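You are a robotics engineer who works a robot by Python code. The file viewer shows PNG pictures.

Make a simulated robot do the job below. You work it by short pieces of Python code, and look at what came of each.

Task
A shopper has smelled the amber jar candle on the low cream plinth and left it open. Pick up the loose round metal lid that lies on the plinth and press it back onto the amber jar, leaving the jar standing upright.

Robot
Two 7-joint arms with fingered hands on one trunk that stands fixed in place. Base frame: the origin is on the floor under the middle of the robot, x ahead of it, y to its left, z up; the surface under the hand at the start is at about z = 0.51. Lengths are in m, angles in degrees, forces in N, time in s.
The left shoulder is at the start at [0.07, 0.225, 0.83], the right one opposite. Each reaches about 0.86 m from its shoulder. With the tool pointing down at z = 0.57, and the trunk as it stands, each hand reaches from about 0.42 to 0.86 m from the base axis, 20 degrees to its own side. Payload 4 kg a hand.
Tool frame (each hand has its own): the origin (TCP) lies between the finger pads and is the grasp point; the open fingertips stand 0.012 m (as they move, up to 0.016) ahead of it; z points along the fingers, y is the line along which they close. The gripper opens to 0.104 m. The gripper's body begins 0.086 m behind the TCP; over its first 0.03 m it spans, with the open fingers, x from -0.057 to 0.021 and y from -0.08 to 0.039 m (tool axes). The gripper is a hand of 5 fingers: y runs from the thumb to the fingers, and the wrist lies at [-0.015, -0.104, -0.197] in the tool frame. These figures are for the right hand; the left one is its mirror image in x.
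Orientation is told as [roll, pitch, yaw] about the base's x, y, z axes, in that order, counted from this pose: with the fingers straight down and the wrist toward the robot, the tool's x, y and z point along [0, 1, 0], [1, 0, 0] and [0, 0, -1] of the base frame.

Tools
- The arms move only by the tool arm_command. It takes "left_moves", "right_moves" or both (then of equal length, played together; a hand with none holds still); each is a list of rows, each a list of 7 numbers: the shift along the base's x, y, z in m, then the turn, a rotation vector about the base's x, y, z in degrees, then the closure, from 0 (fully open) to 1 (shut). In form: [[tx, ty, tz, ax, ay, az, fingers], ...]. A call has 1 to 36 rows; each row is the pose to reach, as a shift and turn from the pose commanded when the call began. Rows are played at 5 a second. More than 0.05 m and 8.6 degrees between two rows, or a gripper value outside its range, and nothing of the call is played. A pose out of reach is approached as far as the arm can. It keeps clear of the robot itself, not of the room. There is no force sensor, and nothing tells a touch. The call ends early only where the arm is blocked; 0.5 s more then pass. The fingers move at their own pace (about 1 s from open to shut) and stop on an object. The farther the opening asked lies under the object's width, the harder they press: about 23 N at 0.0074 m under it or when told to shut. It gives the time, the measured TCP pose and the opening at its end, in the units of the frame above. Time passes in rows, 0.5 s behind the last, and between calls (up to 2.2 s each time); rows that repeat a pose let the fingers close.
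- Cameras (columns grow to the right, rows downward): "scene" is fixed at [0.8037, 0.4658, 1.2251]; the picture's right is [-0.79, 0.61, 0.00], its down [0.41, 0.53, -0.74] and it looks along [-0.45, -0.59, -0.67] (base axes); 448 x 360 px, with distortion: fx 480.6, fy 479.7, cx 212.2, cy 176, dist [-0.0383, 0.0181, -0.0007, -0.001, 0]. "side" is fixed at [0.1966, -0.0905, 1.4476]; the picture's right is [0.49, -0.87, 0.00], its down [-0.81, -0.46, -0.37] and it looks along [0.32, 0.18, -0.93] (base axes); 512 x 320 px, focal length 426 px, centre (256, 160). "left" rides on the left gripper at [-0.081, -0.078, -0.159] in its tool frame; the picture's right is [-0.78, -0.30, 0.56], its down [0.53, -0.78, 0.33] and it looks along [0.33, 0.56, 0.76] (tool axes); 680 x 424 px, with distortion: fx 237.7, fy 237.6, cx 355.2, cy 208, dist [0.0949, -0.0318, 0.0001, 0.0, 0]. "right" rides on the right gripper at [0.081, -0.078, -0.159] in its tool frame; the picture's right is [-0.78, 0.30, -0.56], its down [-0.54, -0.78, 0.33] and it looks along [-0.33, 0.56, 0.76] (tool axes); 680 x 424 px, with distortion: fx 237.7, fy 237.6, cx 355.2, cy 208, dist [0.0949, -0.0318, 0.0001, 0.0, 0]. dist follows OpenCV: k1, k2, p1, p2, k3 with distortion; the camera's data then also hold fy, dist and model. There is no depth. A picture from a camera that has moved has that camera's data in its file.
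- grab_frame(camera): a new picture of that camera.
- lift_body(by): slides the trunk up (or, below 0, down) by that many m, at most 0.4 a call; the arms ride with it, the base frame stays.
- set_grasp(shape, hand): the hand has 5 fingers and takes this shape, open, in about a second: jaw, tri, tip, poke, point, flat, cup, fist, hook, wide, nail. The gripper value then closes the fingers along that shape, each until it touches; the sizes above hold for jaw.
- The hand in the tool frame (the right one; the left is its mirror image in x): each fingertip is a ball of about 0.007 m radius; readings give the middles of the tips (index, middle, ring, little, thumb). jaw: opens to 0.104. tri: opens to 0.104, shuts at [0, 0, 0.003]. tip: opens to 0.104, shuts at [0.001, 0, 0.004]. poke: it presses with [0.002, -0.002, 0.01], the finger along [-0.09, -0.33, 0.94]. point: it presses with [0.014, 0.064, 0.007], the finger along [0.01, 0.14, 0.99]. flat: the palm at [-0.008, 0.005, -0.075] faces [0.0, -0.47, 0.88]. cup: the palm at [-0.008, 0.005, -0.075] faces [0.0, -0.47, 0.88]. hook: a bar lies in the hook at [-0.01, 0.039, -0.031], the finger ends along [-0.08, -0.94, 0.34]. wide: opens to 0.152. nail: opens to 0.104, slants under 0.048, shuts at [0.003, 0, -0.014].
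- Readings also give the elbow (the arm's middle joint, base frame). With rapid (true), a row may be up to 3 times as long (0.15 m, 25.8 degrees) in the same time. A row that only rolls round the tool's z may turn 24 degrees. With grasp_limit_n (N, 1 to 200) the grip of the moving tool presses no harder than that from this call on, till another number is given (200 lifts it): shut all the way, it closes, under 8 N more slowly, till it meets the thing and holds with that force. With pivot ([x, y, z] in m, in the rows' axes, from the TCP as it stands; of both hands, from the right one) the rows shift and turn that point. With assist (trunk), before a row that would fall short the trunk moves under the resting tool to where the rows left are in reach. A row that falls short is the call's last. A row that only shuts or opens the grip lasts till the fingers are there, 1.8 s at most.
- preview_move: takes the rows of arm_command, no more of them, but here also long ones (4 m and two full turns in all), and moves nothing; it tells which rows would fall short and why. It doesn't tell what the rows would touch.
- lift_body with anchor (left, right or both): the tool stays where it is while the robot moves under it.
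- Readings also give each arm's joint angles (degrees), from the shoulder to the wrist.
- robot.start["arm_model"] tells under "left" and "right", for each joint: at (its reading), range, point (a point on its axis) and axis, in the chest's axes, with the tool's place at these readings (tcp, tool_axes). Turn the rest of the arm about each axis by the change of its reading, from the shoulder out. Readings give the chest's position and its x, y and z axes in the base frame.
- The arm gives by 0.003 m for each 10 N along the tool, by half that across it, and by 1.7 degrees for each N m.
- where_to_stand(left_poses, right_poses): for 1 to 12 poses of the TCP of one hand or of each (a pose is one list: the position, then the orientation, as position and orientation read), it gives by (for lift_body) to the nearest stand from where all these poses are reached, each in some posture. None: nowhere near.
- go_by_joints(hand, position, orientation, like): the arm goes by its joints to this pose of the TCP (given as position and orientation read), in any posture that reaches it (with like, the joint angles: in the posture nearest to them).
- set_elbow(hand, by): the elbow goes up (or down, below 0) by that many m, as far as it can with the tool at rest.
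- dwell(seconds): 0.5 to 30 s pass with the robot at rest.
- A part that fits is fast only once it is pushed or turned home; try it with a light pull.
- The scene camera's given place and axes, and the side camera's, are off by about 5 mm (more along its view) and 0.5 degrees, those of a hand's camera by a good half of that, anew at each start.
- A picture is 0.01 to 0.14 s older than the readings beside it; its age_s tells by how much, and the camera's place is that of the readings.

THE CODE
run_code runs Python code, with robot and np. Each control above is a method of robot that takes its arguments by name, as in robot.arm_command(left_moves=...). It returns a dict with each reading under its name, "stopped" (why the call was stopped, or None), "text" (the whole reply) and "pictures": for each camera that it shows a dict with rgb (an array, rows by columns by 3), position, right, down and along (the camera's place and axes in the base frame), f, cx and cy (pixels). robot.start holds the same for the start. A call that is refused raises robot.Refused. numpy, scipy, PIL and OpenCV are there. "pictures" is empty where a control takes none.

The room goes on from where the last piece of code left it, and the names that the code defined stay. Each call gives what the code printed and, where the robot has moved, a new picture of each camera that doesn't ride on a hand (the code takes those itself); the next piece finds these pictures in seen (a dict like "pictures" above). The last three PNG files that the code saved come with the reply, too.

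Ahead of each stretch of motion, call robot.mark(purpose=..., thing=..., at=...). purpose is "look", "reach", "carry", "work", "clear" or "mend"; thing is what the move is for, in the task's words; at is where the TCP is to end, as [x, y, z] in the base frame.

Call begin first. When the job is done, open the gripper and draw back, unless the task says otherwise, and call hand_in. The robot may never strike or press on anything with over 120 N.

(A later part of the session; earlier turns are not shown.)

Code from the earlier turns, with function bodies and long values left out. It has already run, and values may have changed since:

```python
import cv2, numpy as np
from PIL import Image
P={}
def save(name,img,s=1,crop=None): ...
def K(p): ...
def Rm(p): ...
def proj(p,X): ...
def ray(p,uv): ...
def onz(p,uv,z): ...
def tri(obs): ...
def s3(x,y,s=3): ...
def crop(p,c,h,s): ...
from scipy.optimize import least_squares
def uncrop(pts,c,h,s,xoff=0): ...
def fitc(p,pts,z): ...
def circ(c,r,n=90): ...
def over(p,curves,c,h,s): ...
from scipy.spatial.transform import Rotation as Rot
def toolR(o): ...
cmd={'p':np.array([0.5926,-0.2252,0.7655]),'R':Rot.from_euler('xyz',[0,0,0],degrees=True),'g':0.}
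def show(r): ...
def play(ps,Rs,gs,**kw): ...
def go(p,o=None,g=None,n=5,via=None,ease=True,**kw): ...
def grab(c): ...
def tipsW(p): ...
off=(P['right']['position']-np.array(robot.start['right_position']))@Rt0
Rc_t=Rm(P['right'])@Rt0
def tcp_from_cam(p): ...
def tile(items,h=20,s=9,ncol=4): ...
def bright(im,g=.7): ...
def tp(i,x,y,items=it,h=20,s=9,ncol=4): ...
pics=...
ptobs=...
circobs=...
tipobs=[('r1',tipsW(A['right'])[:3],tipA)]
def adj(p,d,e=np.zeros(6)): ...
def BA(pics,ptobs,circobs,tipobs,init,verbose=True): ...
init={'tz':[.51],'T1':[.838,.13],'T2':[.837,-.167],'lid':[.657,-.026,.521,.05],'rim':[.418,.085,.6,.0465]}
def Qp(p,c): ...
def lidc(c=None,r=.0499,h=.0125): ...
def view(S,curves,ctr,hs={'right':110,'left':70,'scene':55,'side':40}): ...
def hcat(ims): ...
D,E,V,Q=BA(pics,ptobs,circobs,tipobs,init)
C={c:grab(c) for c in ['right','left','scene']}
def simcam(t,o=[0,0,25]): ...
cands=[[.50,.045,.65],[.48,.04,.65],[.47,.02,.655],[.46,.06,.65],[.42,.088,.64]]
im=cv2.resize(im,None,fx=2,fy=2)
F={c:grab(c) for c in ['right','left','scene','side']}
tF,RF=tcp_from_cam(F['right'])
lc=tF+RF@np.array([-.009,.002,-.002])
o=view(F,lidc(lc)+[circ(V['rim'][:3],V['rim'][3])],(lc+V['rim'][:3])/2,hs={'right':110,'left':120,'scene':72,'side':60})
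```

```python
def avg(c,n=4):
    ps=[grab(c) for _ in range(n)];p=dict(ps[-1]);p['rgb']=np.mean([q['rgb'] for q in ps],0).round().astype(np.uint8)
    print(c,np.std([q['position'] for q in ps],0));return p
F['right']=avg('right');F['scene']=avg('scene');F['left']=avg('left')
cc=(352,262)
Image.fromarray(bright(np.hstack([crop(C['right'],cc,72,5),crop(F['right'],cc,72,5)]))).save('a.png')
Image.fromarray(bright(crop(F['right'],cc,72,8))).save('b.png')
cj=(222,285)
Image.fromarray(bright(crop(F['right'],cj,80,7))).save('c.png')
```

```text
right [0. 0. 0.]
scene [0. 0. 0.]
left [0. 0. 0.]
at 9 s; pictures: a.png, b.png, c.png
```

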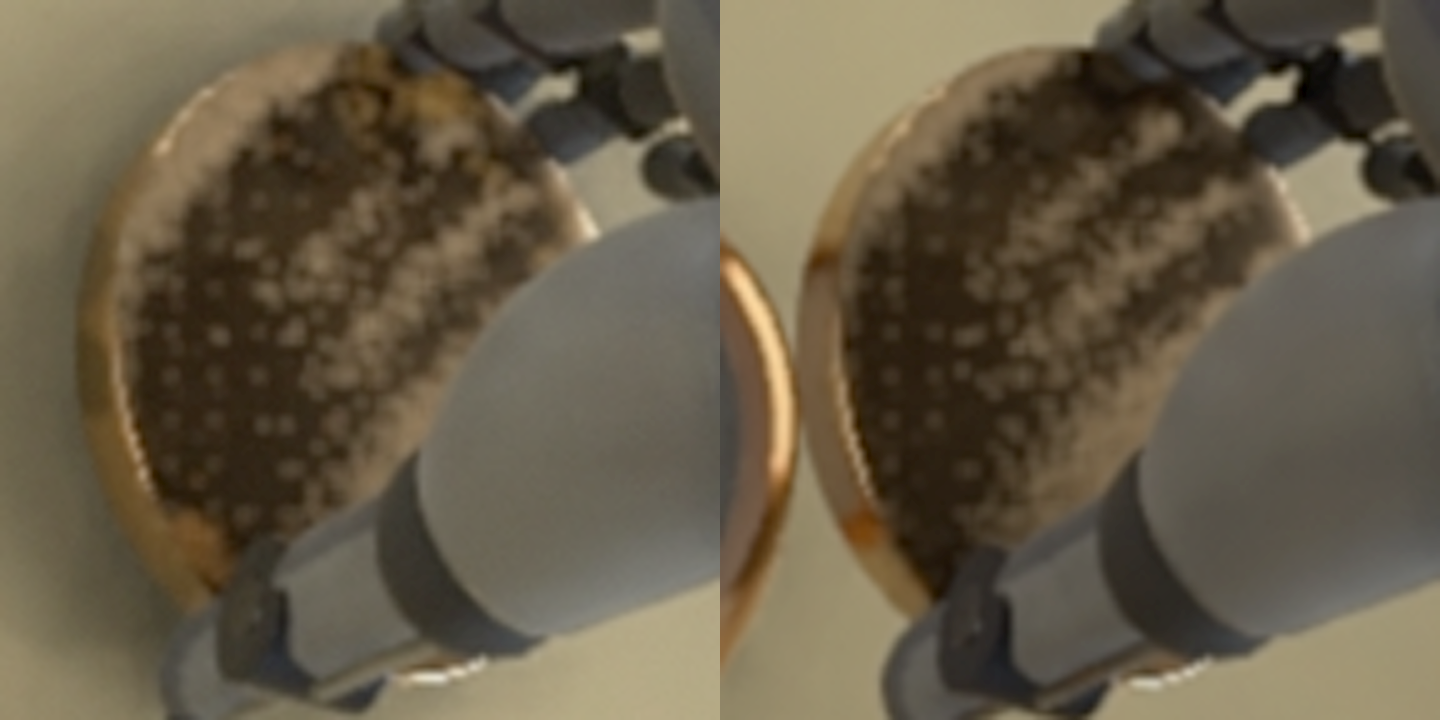

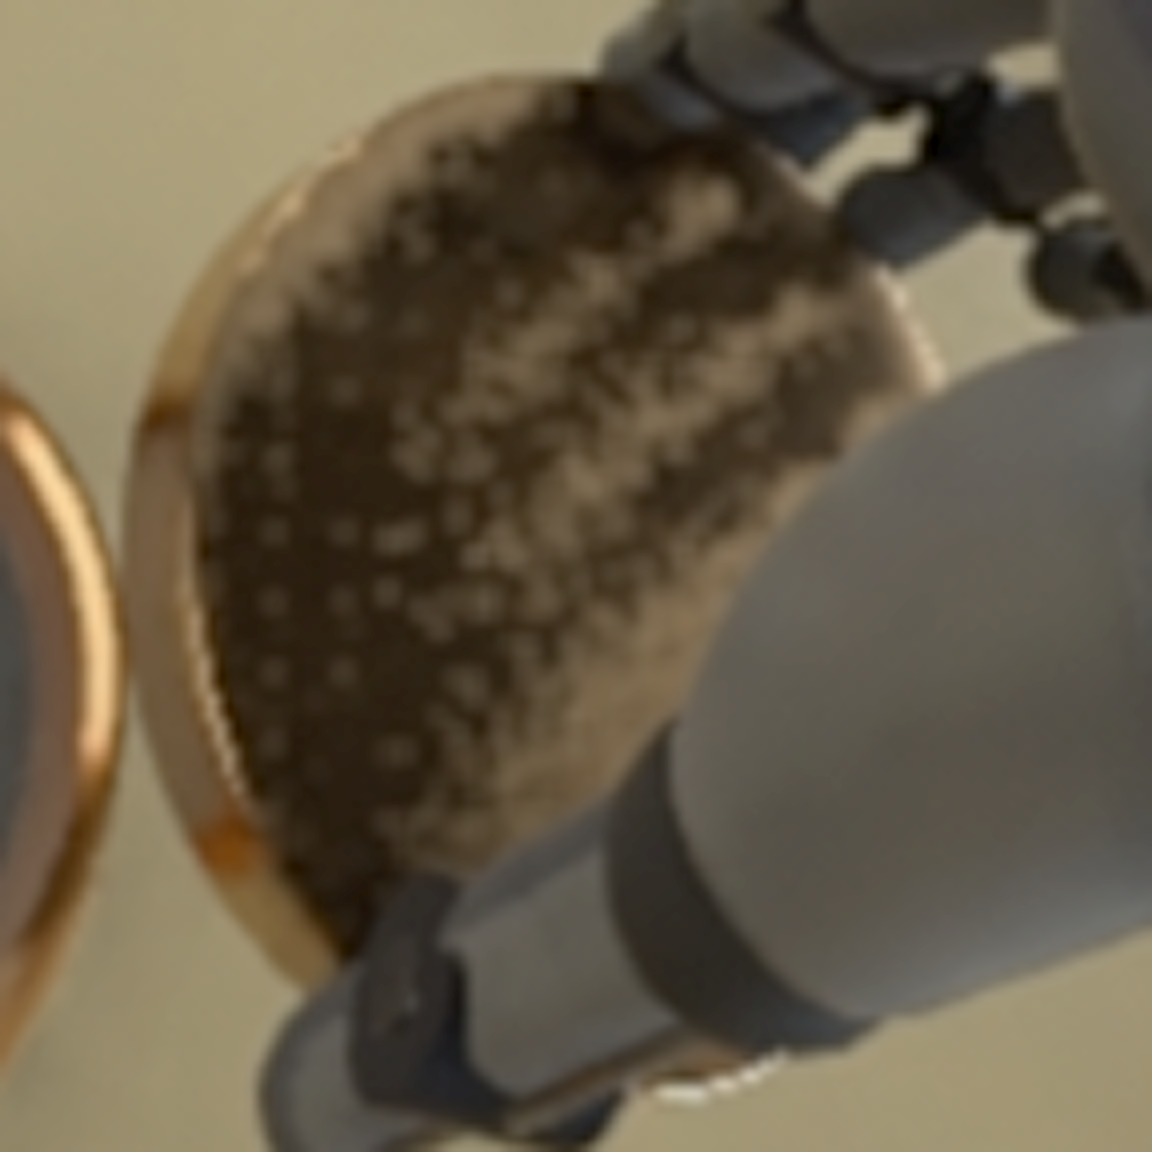

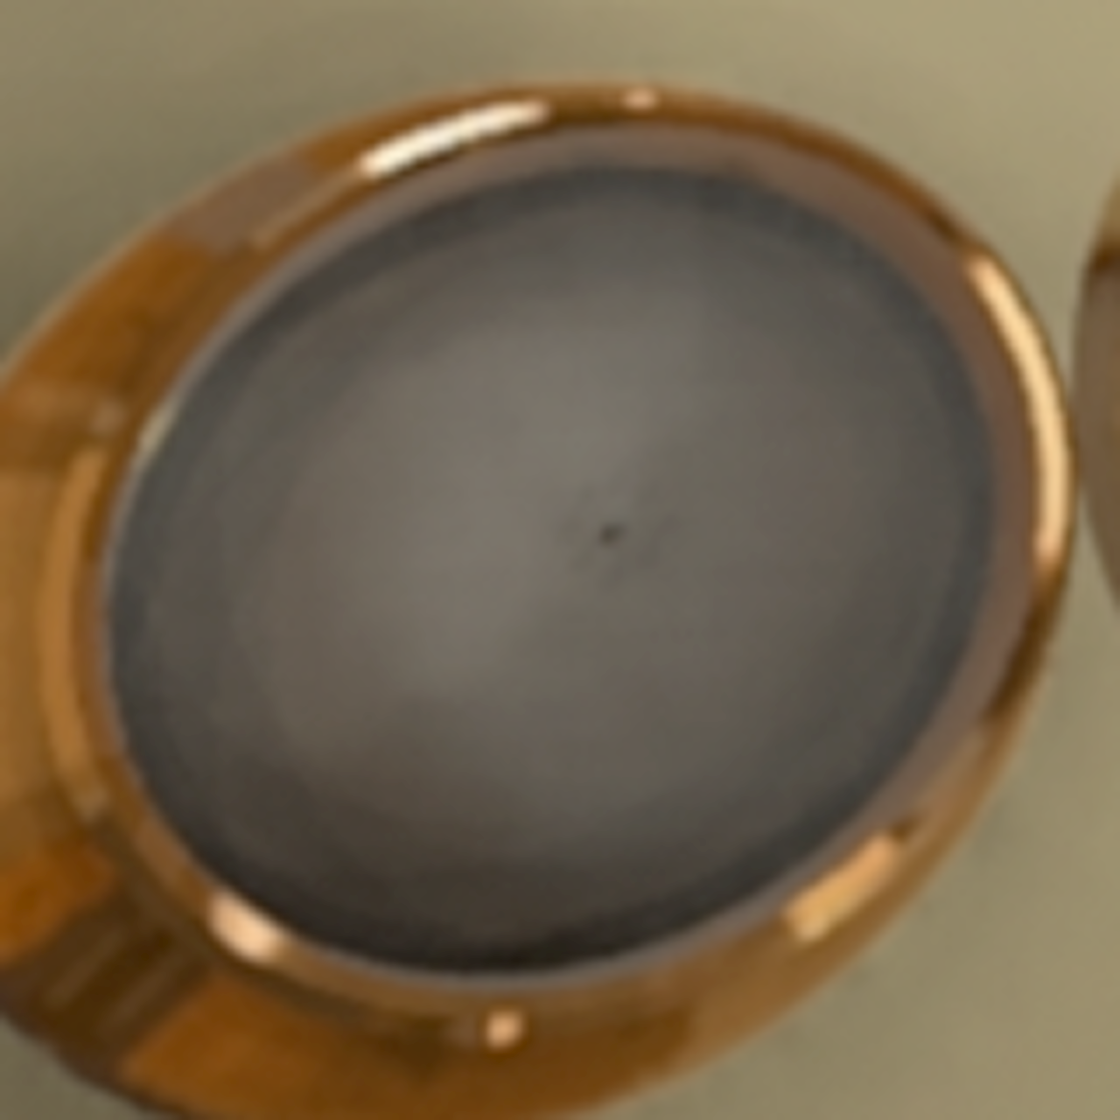

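```python
from scipy.spatial import ConvexHull
from scipy.ndimage import map_coordinates, gaussian_filter
def lidmodel(c,n,r=.05,h=.0125,b=.0015,N=180):
    n=np.array(n,float);n/=np.linalg.norm(n);u=np.cross(n,[1,0,0]);u/=np.linalg.norm(u);v=np.cross(n,u)
    t=np.linspace(0,2*np.pi,N,endpoint=False);ring=np.outer(np.cos(t),u)+np.outer(np.sin(t),v)
    prof=[(r-b,0),(r-b*.293,-b*.293),(r,-b),(r,-h)]
    return [np.array(c)+ring*rr+n*zz for rr,zz in prof]
def ideal(p,X):
    Xc=(np.atleast_2d(X)-p['position'])@Rm(p).T;return Xc[:,:2]/Xc[:,2:]*p['f']
def idealuv(p,uv): return ideal(p,p['position']+ray(p,uv))
def sdist(p,X,uv):
    H=ConvexHull(ideal(p,X)).equations;return (idealuv(p,uv)@H[:,:2].T+H[:,2]).max(1)
def refine(p,uv,ctr,w=1.6):
    im=p['rgb'].astype(float);out=[]
    for a in uv:
        d=a-ctr;d/=np.linalg.norm(d);tt=np.array([-d[1],d[0]]);s=np.arange(-w-1,w+1.01,.1)
        pr=np.array([np.mean([map_coordinates(im[...,k],[a[1]+s*d[1]+j*tt[1],a[0]+s*d[0]+j*tt[0]],order=3) for j in (-1,0,1)],0) for k in range(3)])
        g=np.linalg.norm(np.gradient(pr,axis=1),axis=0)[10:-10];out.append(a+s[10:-10][g.argmax()]*d)
    return np.array(out)
silF=uncrop([(380,120),(430,90),(480,77),(540,72),(828,205),(280,200),(215,270),(170,340),(135,430),(124,520),(133,700),(165,790),(215,885),(270,955),(295,982)],cc,72,8)
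hiF=uncrop([(345,153),(290,205),(197,655),(215,715),(238,780),(892,288),(925,360),(690,1094),(735,1080),(775,1060)],cc,72,8)
silC=uncrop([(250,63),(290,47),(325,42),(125,185),(97,235),(82,290),(77,350),(83,430),(100,490),(130,545),(165,588),(190,610),(530,137)],cc,72,5)
hiC=uncrop([(205,97),(165,145),(118,385),(130,440),(145,490),(565,187),(588,232),(425,679),(455,674),(482,660)],cc,72,5)
silF=refine(F['right'],silF,np.array(cc,float));silC=refine(C['right'],silC,np.array(cc,float))
def fitlid(views,c0,h=.0125,r=.05,free_tilt=True,n0=(0,0)):
    def f(x):
        M=lidmodel(x[:3],[x[3],x[4],1],r,h);res=[]
        for q,sil,hi,w in views:
            if len(sil): res.append(w*sdist(q,np.vstack(M),sil))
            if len(hi): res.append(w*sdist(q,M[1],hi))
        if not free_tilt: res.append((x[3:5]-n0)*1e4)
        return np.concatenate(res)
    s=least_squares(f,[*c0,0,0],x_scale=[.001]*3+[.02]*2,diff_step=None)
    sd=np.sqrt(np.diag(np.linalg.inv(s.jac.T@s.jac)))*.4
    return s.x,sd,s.fun
for nm,S,sil,hi in [('C',C,silC,hiC),('F',F,silF,hiF)]:
    t,Rt=tcp_from_cam(S['right']);q=Qp(S['right'],'right')
    for h in [.0125,.0135,.0145]:
        x,sd,res=fitlid([(q,sil,hi,1)],t+Rt@[-.009,.002,-.002],h=h)
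        n=np.array([x[3],x[4],1]);print(nm,h,'tool c',np.round((x[:3]-t)@Rt,4),'tilt tool x,y deg',np.round(np.degrees((n@Rt)[:2]),2),'world',np.round(np.degrees(x[3:]),2),np.round(sd,4),round(res.std(),2))
    print(np.round(res,1))
```

```text
C 0.0125 tool c [-0.0089  0.0014  0.0005] tilt tool x,y deg [-0.65 -0.89] world [-0.31 -0.96] [0.0002 0.0001 0.0004 0.006  0.0125] 0.8
C 0.0135 tool c [-0.0091  0.0016  0.0007] tilt tool x,y deg [-0.12 -0.63] world [-0.3  -0.37] [0.0002 0.0001 0.0004 0.0061 0.0129] 0.79
C 0.0145 tool c [-0.0093  0.0019  0.0009] tilt tool x,y deg [ 0.58 -0.31] world [-0.3  0.4] [0.0002 0.0001 0.0004 0.0063 0.013 ] 0.81
[ 0.6  1.2 -0.5 -2.9  0.8  0.4 -0.1  0.1  0.2 -0.6 -0.8  0.3  0.8  0.5
  0.1 -0.   0.   0.7 -0.5 -0.8  0.3  0.5 -0.3]
F 0.0125 tool c [-0.0089  0.0005  0.0002] tilt tool x,y deg [-3.03 -0.56] world [ 0.65 -3.02] [0.0002 0.0001 0.0003 0.0053 0.011 ] 0.48
F 0.0135 tool c [-0.0091  0.0008  0.0003] tilt tool x,y deg [-2.45 -0.28] world [ 0.65 -2.37] [0.0002 0.0001 0.0003 0.0054 0.0112] 0.43
F 0.0145 tool c [-0.0093  0.0011  0.0005] tilt tool x,y deg [-1.92 -0.07] world [ 0.63 -1.81] [0.0002 0.0001 0.0004 0.0055 0.0117] 0.43
[ 0.1  0.5  0.7  0.3  0.  -1.6  0.2 -0.   0.1 -0.  -0.4 -0.  -0.1  0.
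 -0.  -0.2  0.2  0.4  0.   0.   0.1 -0.7  0.4  0.1 -0.3]
at 9 s; pictures: none, as the robot has not moved
```

```python
pics['r3']=('right',F['right'])
lipF=uncrop([(370,163),(450,130),(540,107),(640,98),(790,135),(900,195),(980,270),(1030,370),(1052,470),(1048,550),(1005,690),(880,855),(800,920),(240,925),(360,985),(150,830)],cj,80,7)
waxF=uncrop([(350,240),(450,195),(600,167),(750,187),(870,260),(950,360),(992,480),(985,580),(950,680),(880,785),(780,880)],cj,80,7)
outF=uncrop([(800,120),(900,172),(990,255),(1050,350),(1078,460),(1073,560)],cj,80,7)
lipS=uncrop([(148,200),(150,250),(195,130),(220,105),(560,195),(567,245),(515,348),(395,388),(200,318),(505,118),(305,69)],(256,254),45,8)
lipD=uncrop([(928,222),(957,193),(1160,174),(1200,202),(1240,258),(1250,305),(1235,385),(1185,434),(985,455),(935,410),(908,345),(902,290)],(236,190),45,8,720)
waxS=uncrop([(185,205),(240,158),(300,138),(350,134),(420,145),(480,175),(530,225)],(256,254),45,8)
waxD=uncrop([(935,265),(975,213),(1030,188),(1080,182),(1140,195),(1190,228)],(236,190),45,8,720)
co=[c for c in circobs if c[0]=='lid']+[('lip','r3',lipF),('lip','scene',lipS),('lip','side',lipD),('wax','r3',waxF),('wax','scene',waxS),('wax','side',waxD)]
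po=ptobs+[('wick','r3',uncrop([(608,535)],cj,80,7)[0]),('wick','scene',uncrop([(355,285)],(256,254),45,8)[0]),('wick','side',uncrop([(1076,333)],(236,190),45,8,720)[0])]
ini={k:v for k,v in init.items() if k!='rim'};ini.update(lip=[.421,.083,.603,.045],wax=[.421,.083,.58,.043],wick=[.421,.083,.583])
D,E,V,Q=BA(pics,po,co,tipobs,ini)
print(E['r3'])
q=Qp(F['right'],'right')
for z in [.599,.601,.603,.605]: print(z,fitc(q,lipF,z), np.round(np.linalg.norm(onz(q,outF,z-.001)[:,:2]-fitc(q,lipF,z)[0][:2],axis=1),4))
L=V['lip'];W=V['wax']
cur=[circ(L[:3],L[3]),circ(W[:3],W[3]),circ([*L[:2],.573],.060),circ([*L[:2],V['tz'][0]],.060),circ([*L[:2],L[2]-.014],.047)]
Image.fromarray(over(Q['r3'],cur,(215,290),100,6)).save('a.png')
Image.fromarray(np.hstack([over(Q['scene'],cur,(256,254),45,8),over(Q['side'],cur,(236,190),45,8)])).save('b.png')
```

```text
tz [0.5087] [0.0023]
T1 [0.8424 0.1302] [0.0027 0.0009]
T2 [ 0.8415 -0.1682] [0.0025 0.0011]
lid [ 0.6599 -0.0294  0.5221  0.0501] [0.0017 0.0006 0.002  0.0002]
lip [0.4223 0.084  0.6003 0.0446] [0.0015 0.0008 0.0022 0.0003]
wax [0.4214 0.0834 0.5789 0.0439] [0.0015 0.0009 0.0029 0.0006]
wick [0.4217 0.0835 0.5796] [0.0015 0.0009 0.0024]
scene [-0.9 -0.  -6. ] [ 0.06  0.13 -0.7 ]
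side [ 1.2 -0.3  3.3] [-0.1  -0.16  0.31]
left [-0.2 -1.1 -3.4] [-0.11 -0.21  0.15]
right [ 0.3 -0.5  2.7] [ 0.01 -0.03  0.18]
{'prscene': 0.99, 'prside': 0.54, 'prleft': 0.72, 'prright': 0.54, 'er0': 0.53, 'er1': 0.43, 'er2': 0.5, 'er3': 0.42, 'T1side': 0.38, 'T1left': 0.2, 'T1r0': 0.12, 'T1r1': 0.28, 'T2side': 0.15, 'T2r0': 0.27, 'T2left': 0.1, 'wickr3': 0.25, 'wickscene': 0.18, 'wickside': 0.62, 'lidscene': 0.33, 'lidside': 0.26, 'lidleft': 0.4, 'lidr0': 0.53, 'lidr1': 0.56, 'lidr2': 0.59, 'lipr3': 1.3, 'lipscene': 0.62, 'lipside': 0.62, 'waxr3': 0.52, 'waxscene': 0.31, 'waxside': 0.4, 'tipr1': 0.43, 'tipr2': 0.57}
[ 5.93806494e-04  1.32987908e-04 -1.58516232e-04 -5.03493758e-05
 -7.15633532e-04  1.72947218e-04]
0.599 (array([0.4217, 0.0847, 0.0448]), np.float64(0.00074)) [0.0467 0.0466 0.0468 0.0477 0.0485 0.0486]
0.601 (array([0.4214, 0.0847, 0.0444]), np.float64(0.00073)) [0.0462 0.046  0.0463 0.0472 0.0479 0.048 ]
0.603 (array([0.421 , 0.0848, 0.0439]), np.float64(0.00072)) [0.0458 0.0456 0.0458 0.0468 0.0475 0.0477]
0.605 (array([0.4206, 0.0848, 0.0435]), np.float64(0.00071)) [0.0453 0.0452 0.0454 0.0464 0.0471 0.0472]
at 9 s; pictures: a.png, b.png
```

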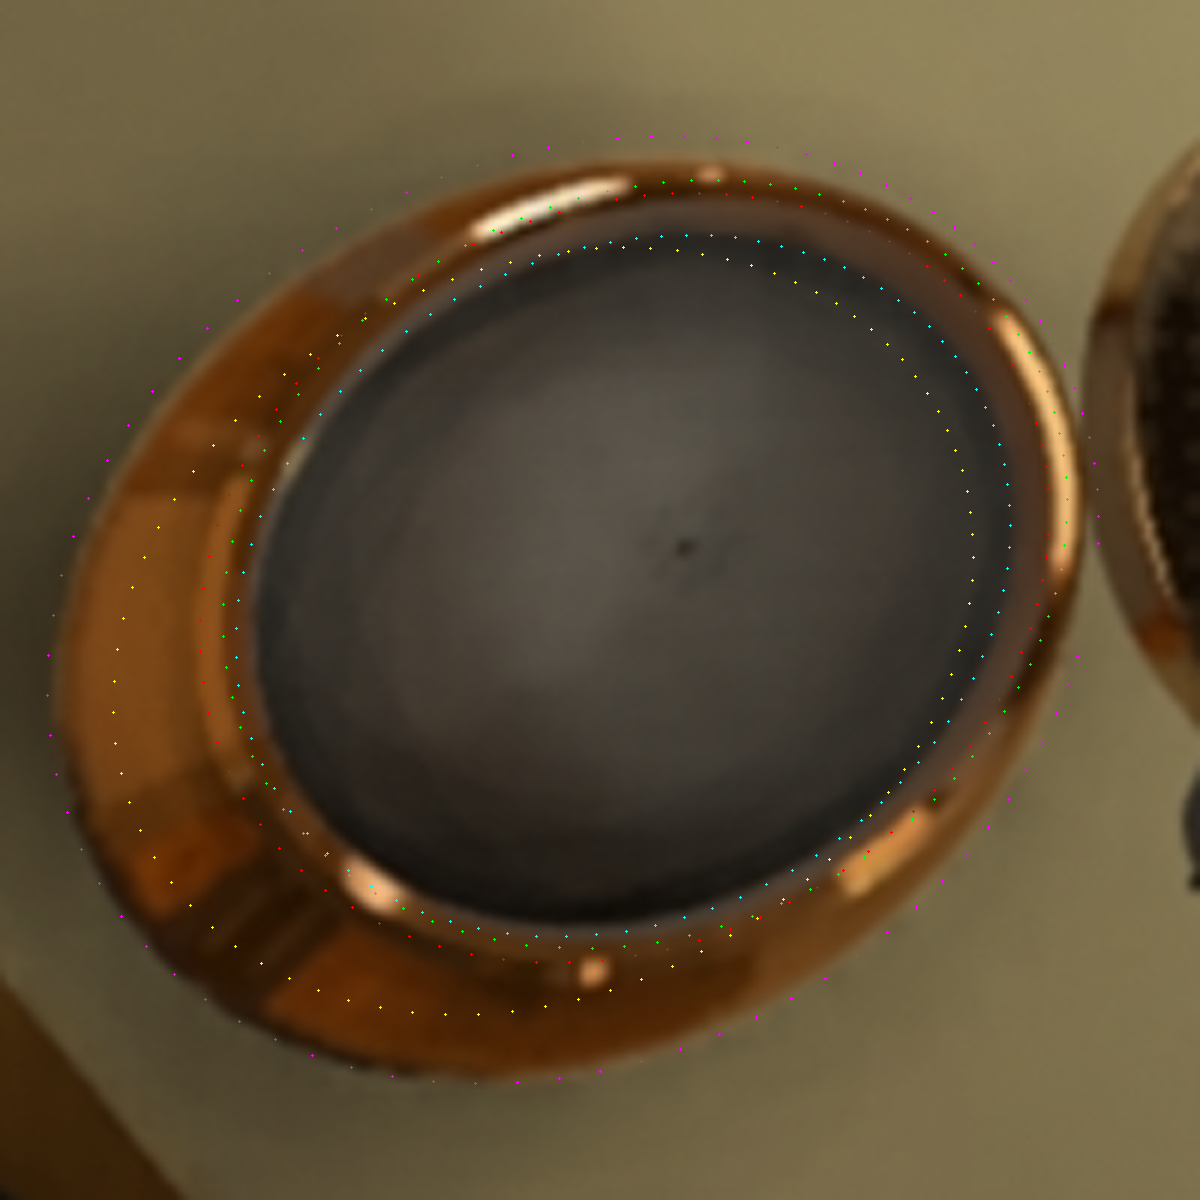

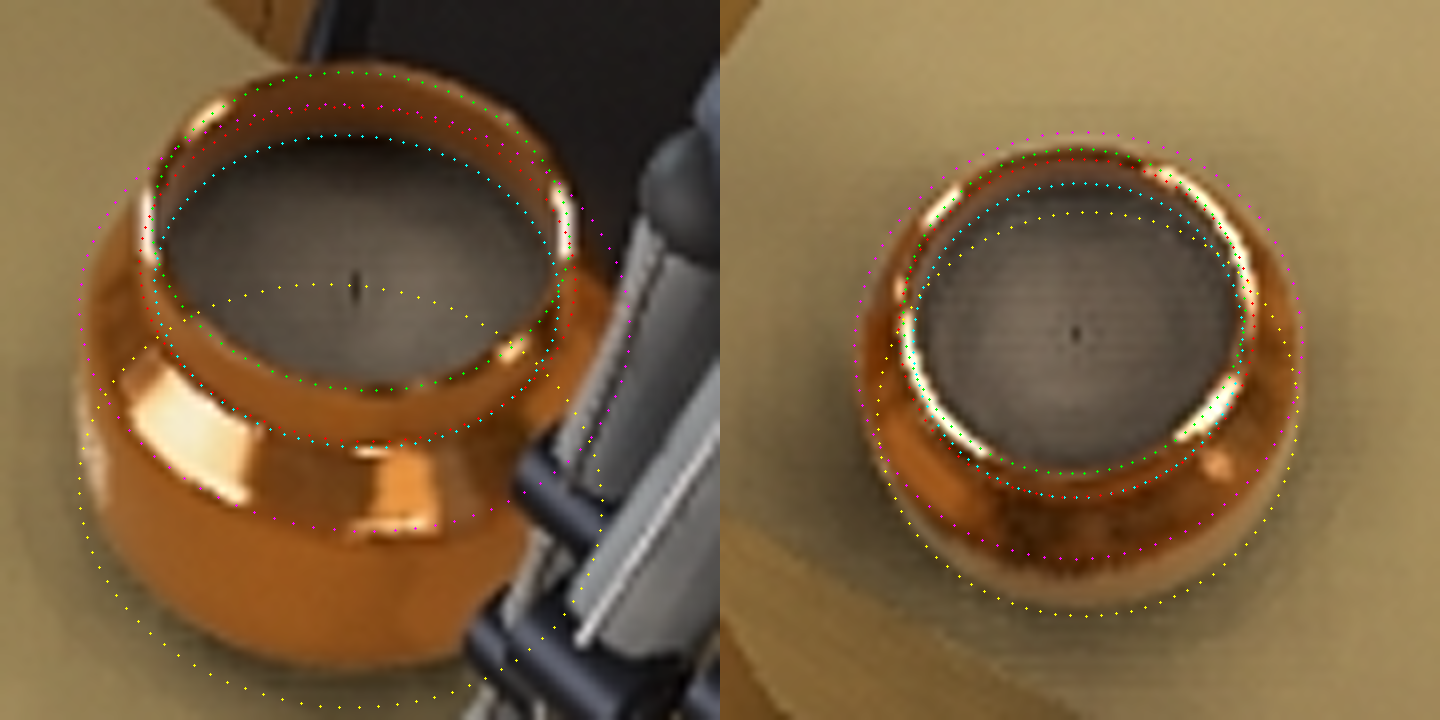

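```python
res_={}
for nm,S,sil,hi in [('C',C,silC,hiC),('F',F,silF,hiF)]:
    t,Rt=tcp_from_cam(S['right']);q=Qp(S['right'],'right')
    keep=np.ones(len(sil),bool); keep[3 if nm=='C' else 5]=False
    x,sd,res=fitlid([(q,sil[keep],hi,1)],t+Rt@[-.009,.002,-.002],h=.0132)
    n=np.array([x[3],x[4],1]);res_[nm]=((x[:3]-t)@Rt,(n@Rt)/np.linalg.norm(n));print(nm,np.round(res_[nm][0],4),np.round(np.degrees(res_[nm][1][:2]),2),res.std())
c_t=res_['F'][0]
n_t=np.array([np.radians(-2.3),0,-1]);n_t/=np.linalg.norm(n_t)
Rt=toolR([0,0,25]);nw=Rt@n_t;ax=np.cross(nw,[0,0,1])
Rnew=Rot.from_rotvec(ax)*Rot.from_euler('z',25,degrees=True);o_new=Rnew.as_euler('xyz',degrees=True)
Rt2=toolR(o_new);print(o_new,Rt2@n_t)
bias=np.array([-.001,.0015,-.0004])
J=np.array([.4212,.0841,.602])
tgt=J+[0,0,.013+.007]-Rt2@c_t-bias;print(tgt)
last=go(tgt,o=o_new,n=6,via=[tgt[0],tgt[1],.65])
G={c:avg(c,3) for c in ['right','left','scene','side']}
tG,RG=tcp_from_cam(G['right']);print(tG,tG+RG@c_t,RG@n_t)
def jarc(): return [circ([*J[:2],.601],.0465),circ([*J[:2],.586],.047),circ([*J[:2],.571],.0585)]
M=lidmodel(tG+RG@c_t,RG@n_t,h=.013,N=90)
o=view(G,[M[1],M[3]]+jarc(),J,hs={'right':110,'left':120,'scene':50,'side':45})
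Image.fromarray(bright(o['right'])).save('a.png');Image.fromarray(hcat([o['scene'],o['side']])).save('b.png')
q=Qp(G['left'],'left');Image.fromarray(over(q,[M[1],M[3]]+jarc(),(620,280),90,6)).save('c.png')
```

```text
C [-0.0091  0.0016  0.0001] [-0.43 -0.28] 0.46524755378148747
F [-0.0092  0.0008 -0.0001] [-3.23 -0.46] 0.20716123566923586
[-2.2981491  0.        25.       ] [ 4.54860600e-06 -9.75451706e-06  1.00000000e+00]
[0.41759933 0.09062356 0.62192396]
t 10.3
stopped None
right_position [0.4155, 0.0896, 0.6218]
right_orientation [-2.3, 0.0, 24.9]
right_grip_width 0.0968
right_fingertips [[0.0057, 0.0544, 0.004], [-0.0113, 0.057, 0.0035], [-0.0262, 0.0529, 0.0003], [-0.0427, 0.05, -0.0151], [-0.0006, -0.0534, 0.0029]]
right_joint angles [79.1, 9.2, -82.6, 117.3, -134.1, 94.9, -103.9]
right_elbow [0.3986, -0.2579, 0.7686]
chest position [0.0002, -0.0006, 0.8287]
right [0. 0. 0.]
left [0. 0. 0.]
scene [0. 0. 0.]
side [0.00000000e+00 1.38777878e-17 2.22044605e-16]
[0.41574166 0.0896767  0.62168178] [0.42031672 0.08163939 0.62217248] [-6.85430970e-04  1.42186899e-03  9.99998754e-01]
at 10 s; pictures: scene, side, a.png, b.png, c.png
```

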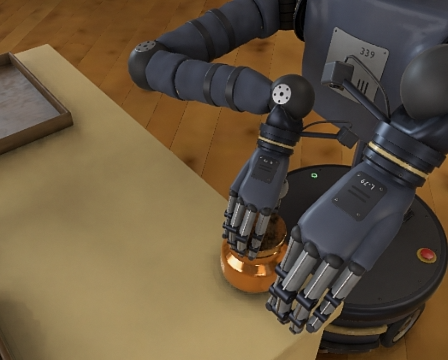

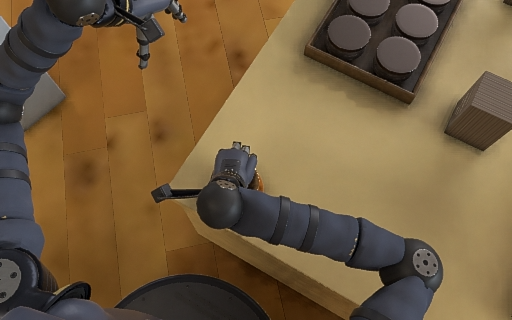

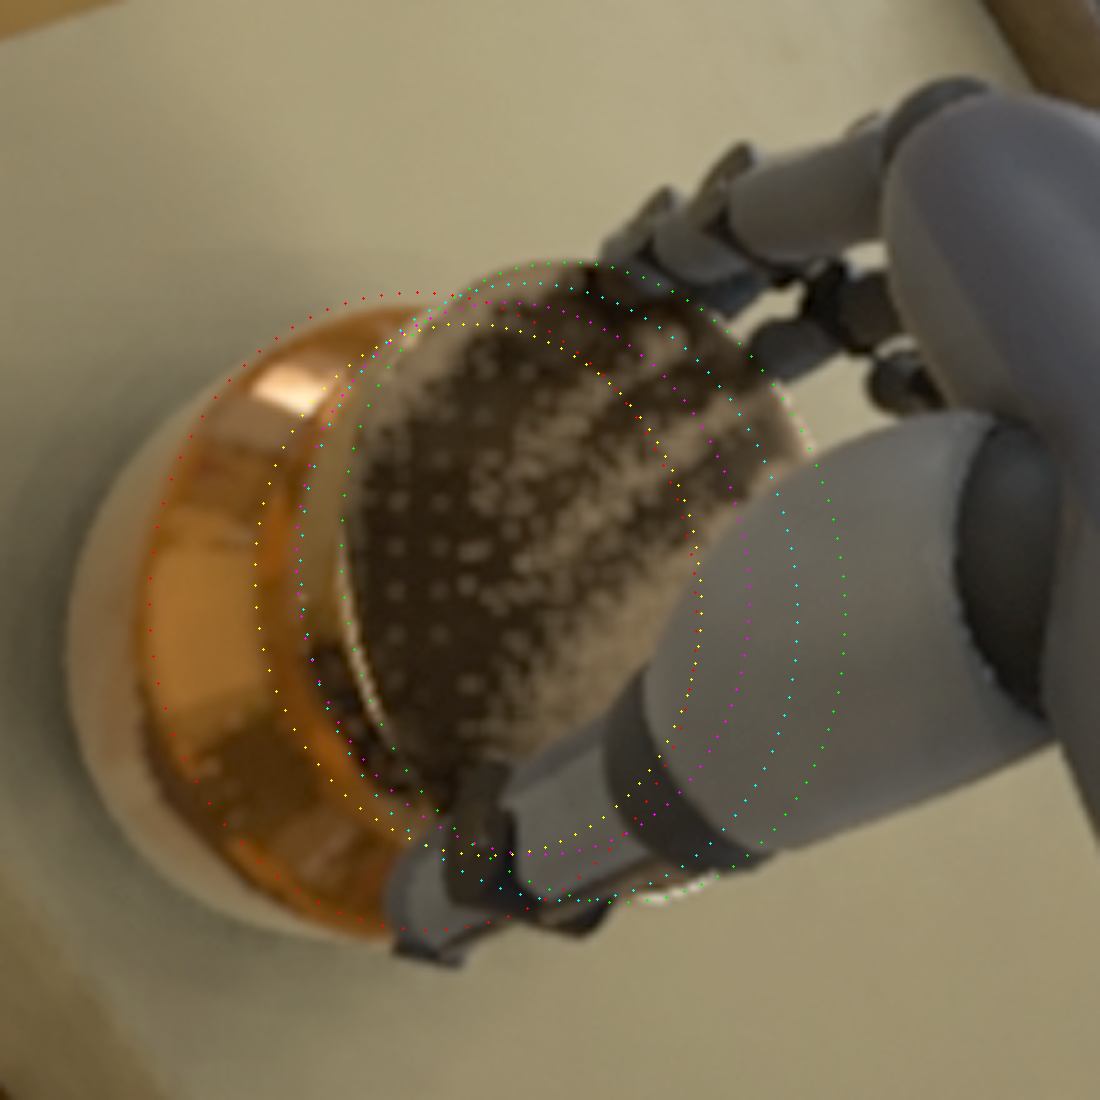

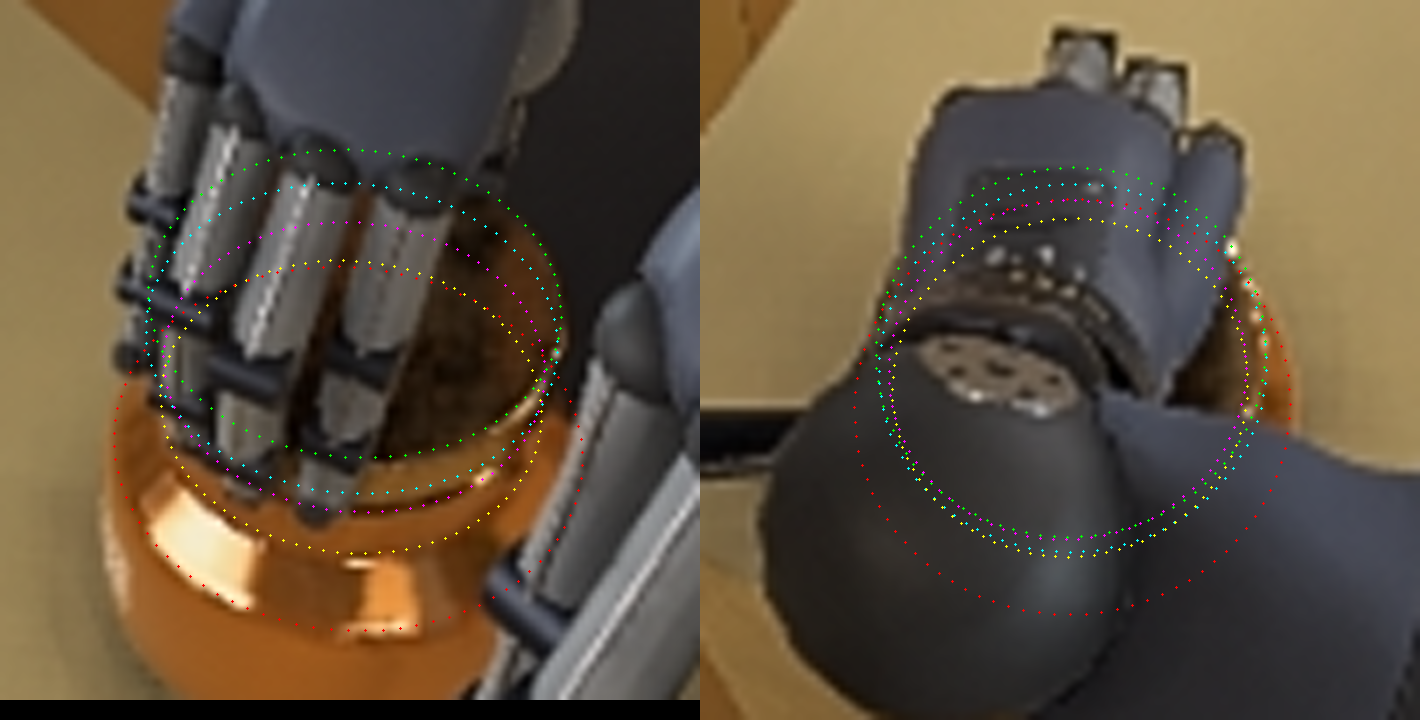

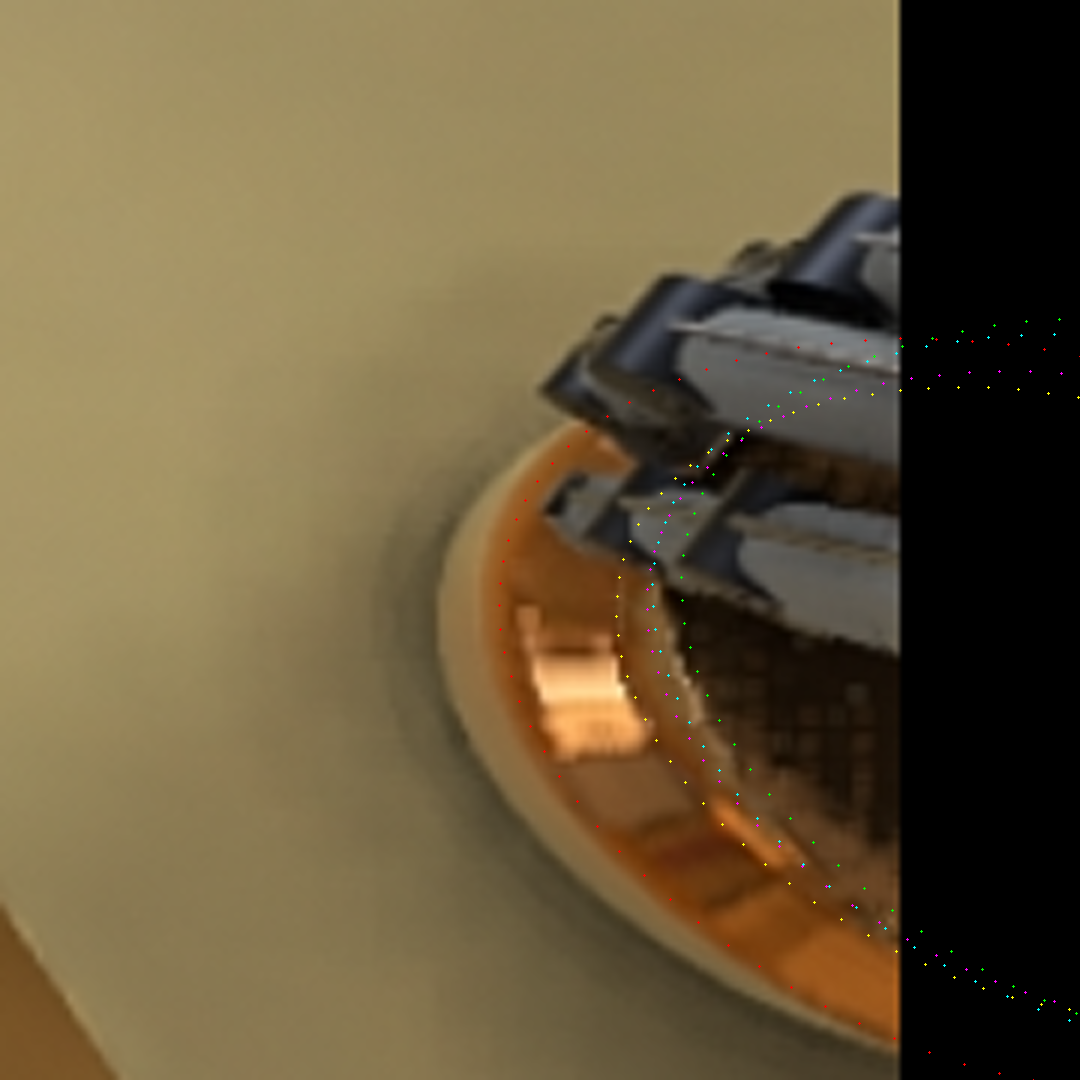

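```python
cg=(325,272)
Image.fromarray(bright(crop(G['right'],cg,90,7),.8)).save('a.png')
Image.fromarray(bright(crop(G['scene'],(255,250),48,13),.8)).save('b.png')
Image.fromarray(bright(np.hstack([crop(G['left'],(640,300),70,6),crop(P['left'],(640,300),70,6)]),.8)).save('c.png')
```

```text
at 10 s; pictures: a.png, b.png, c.png
```

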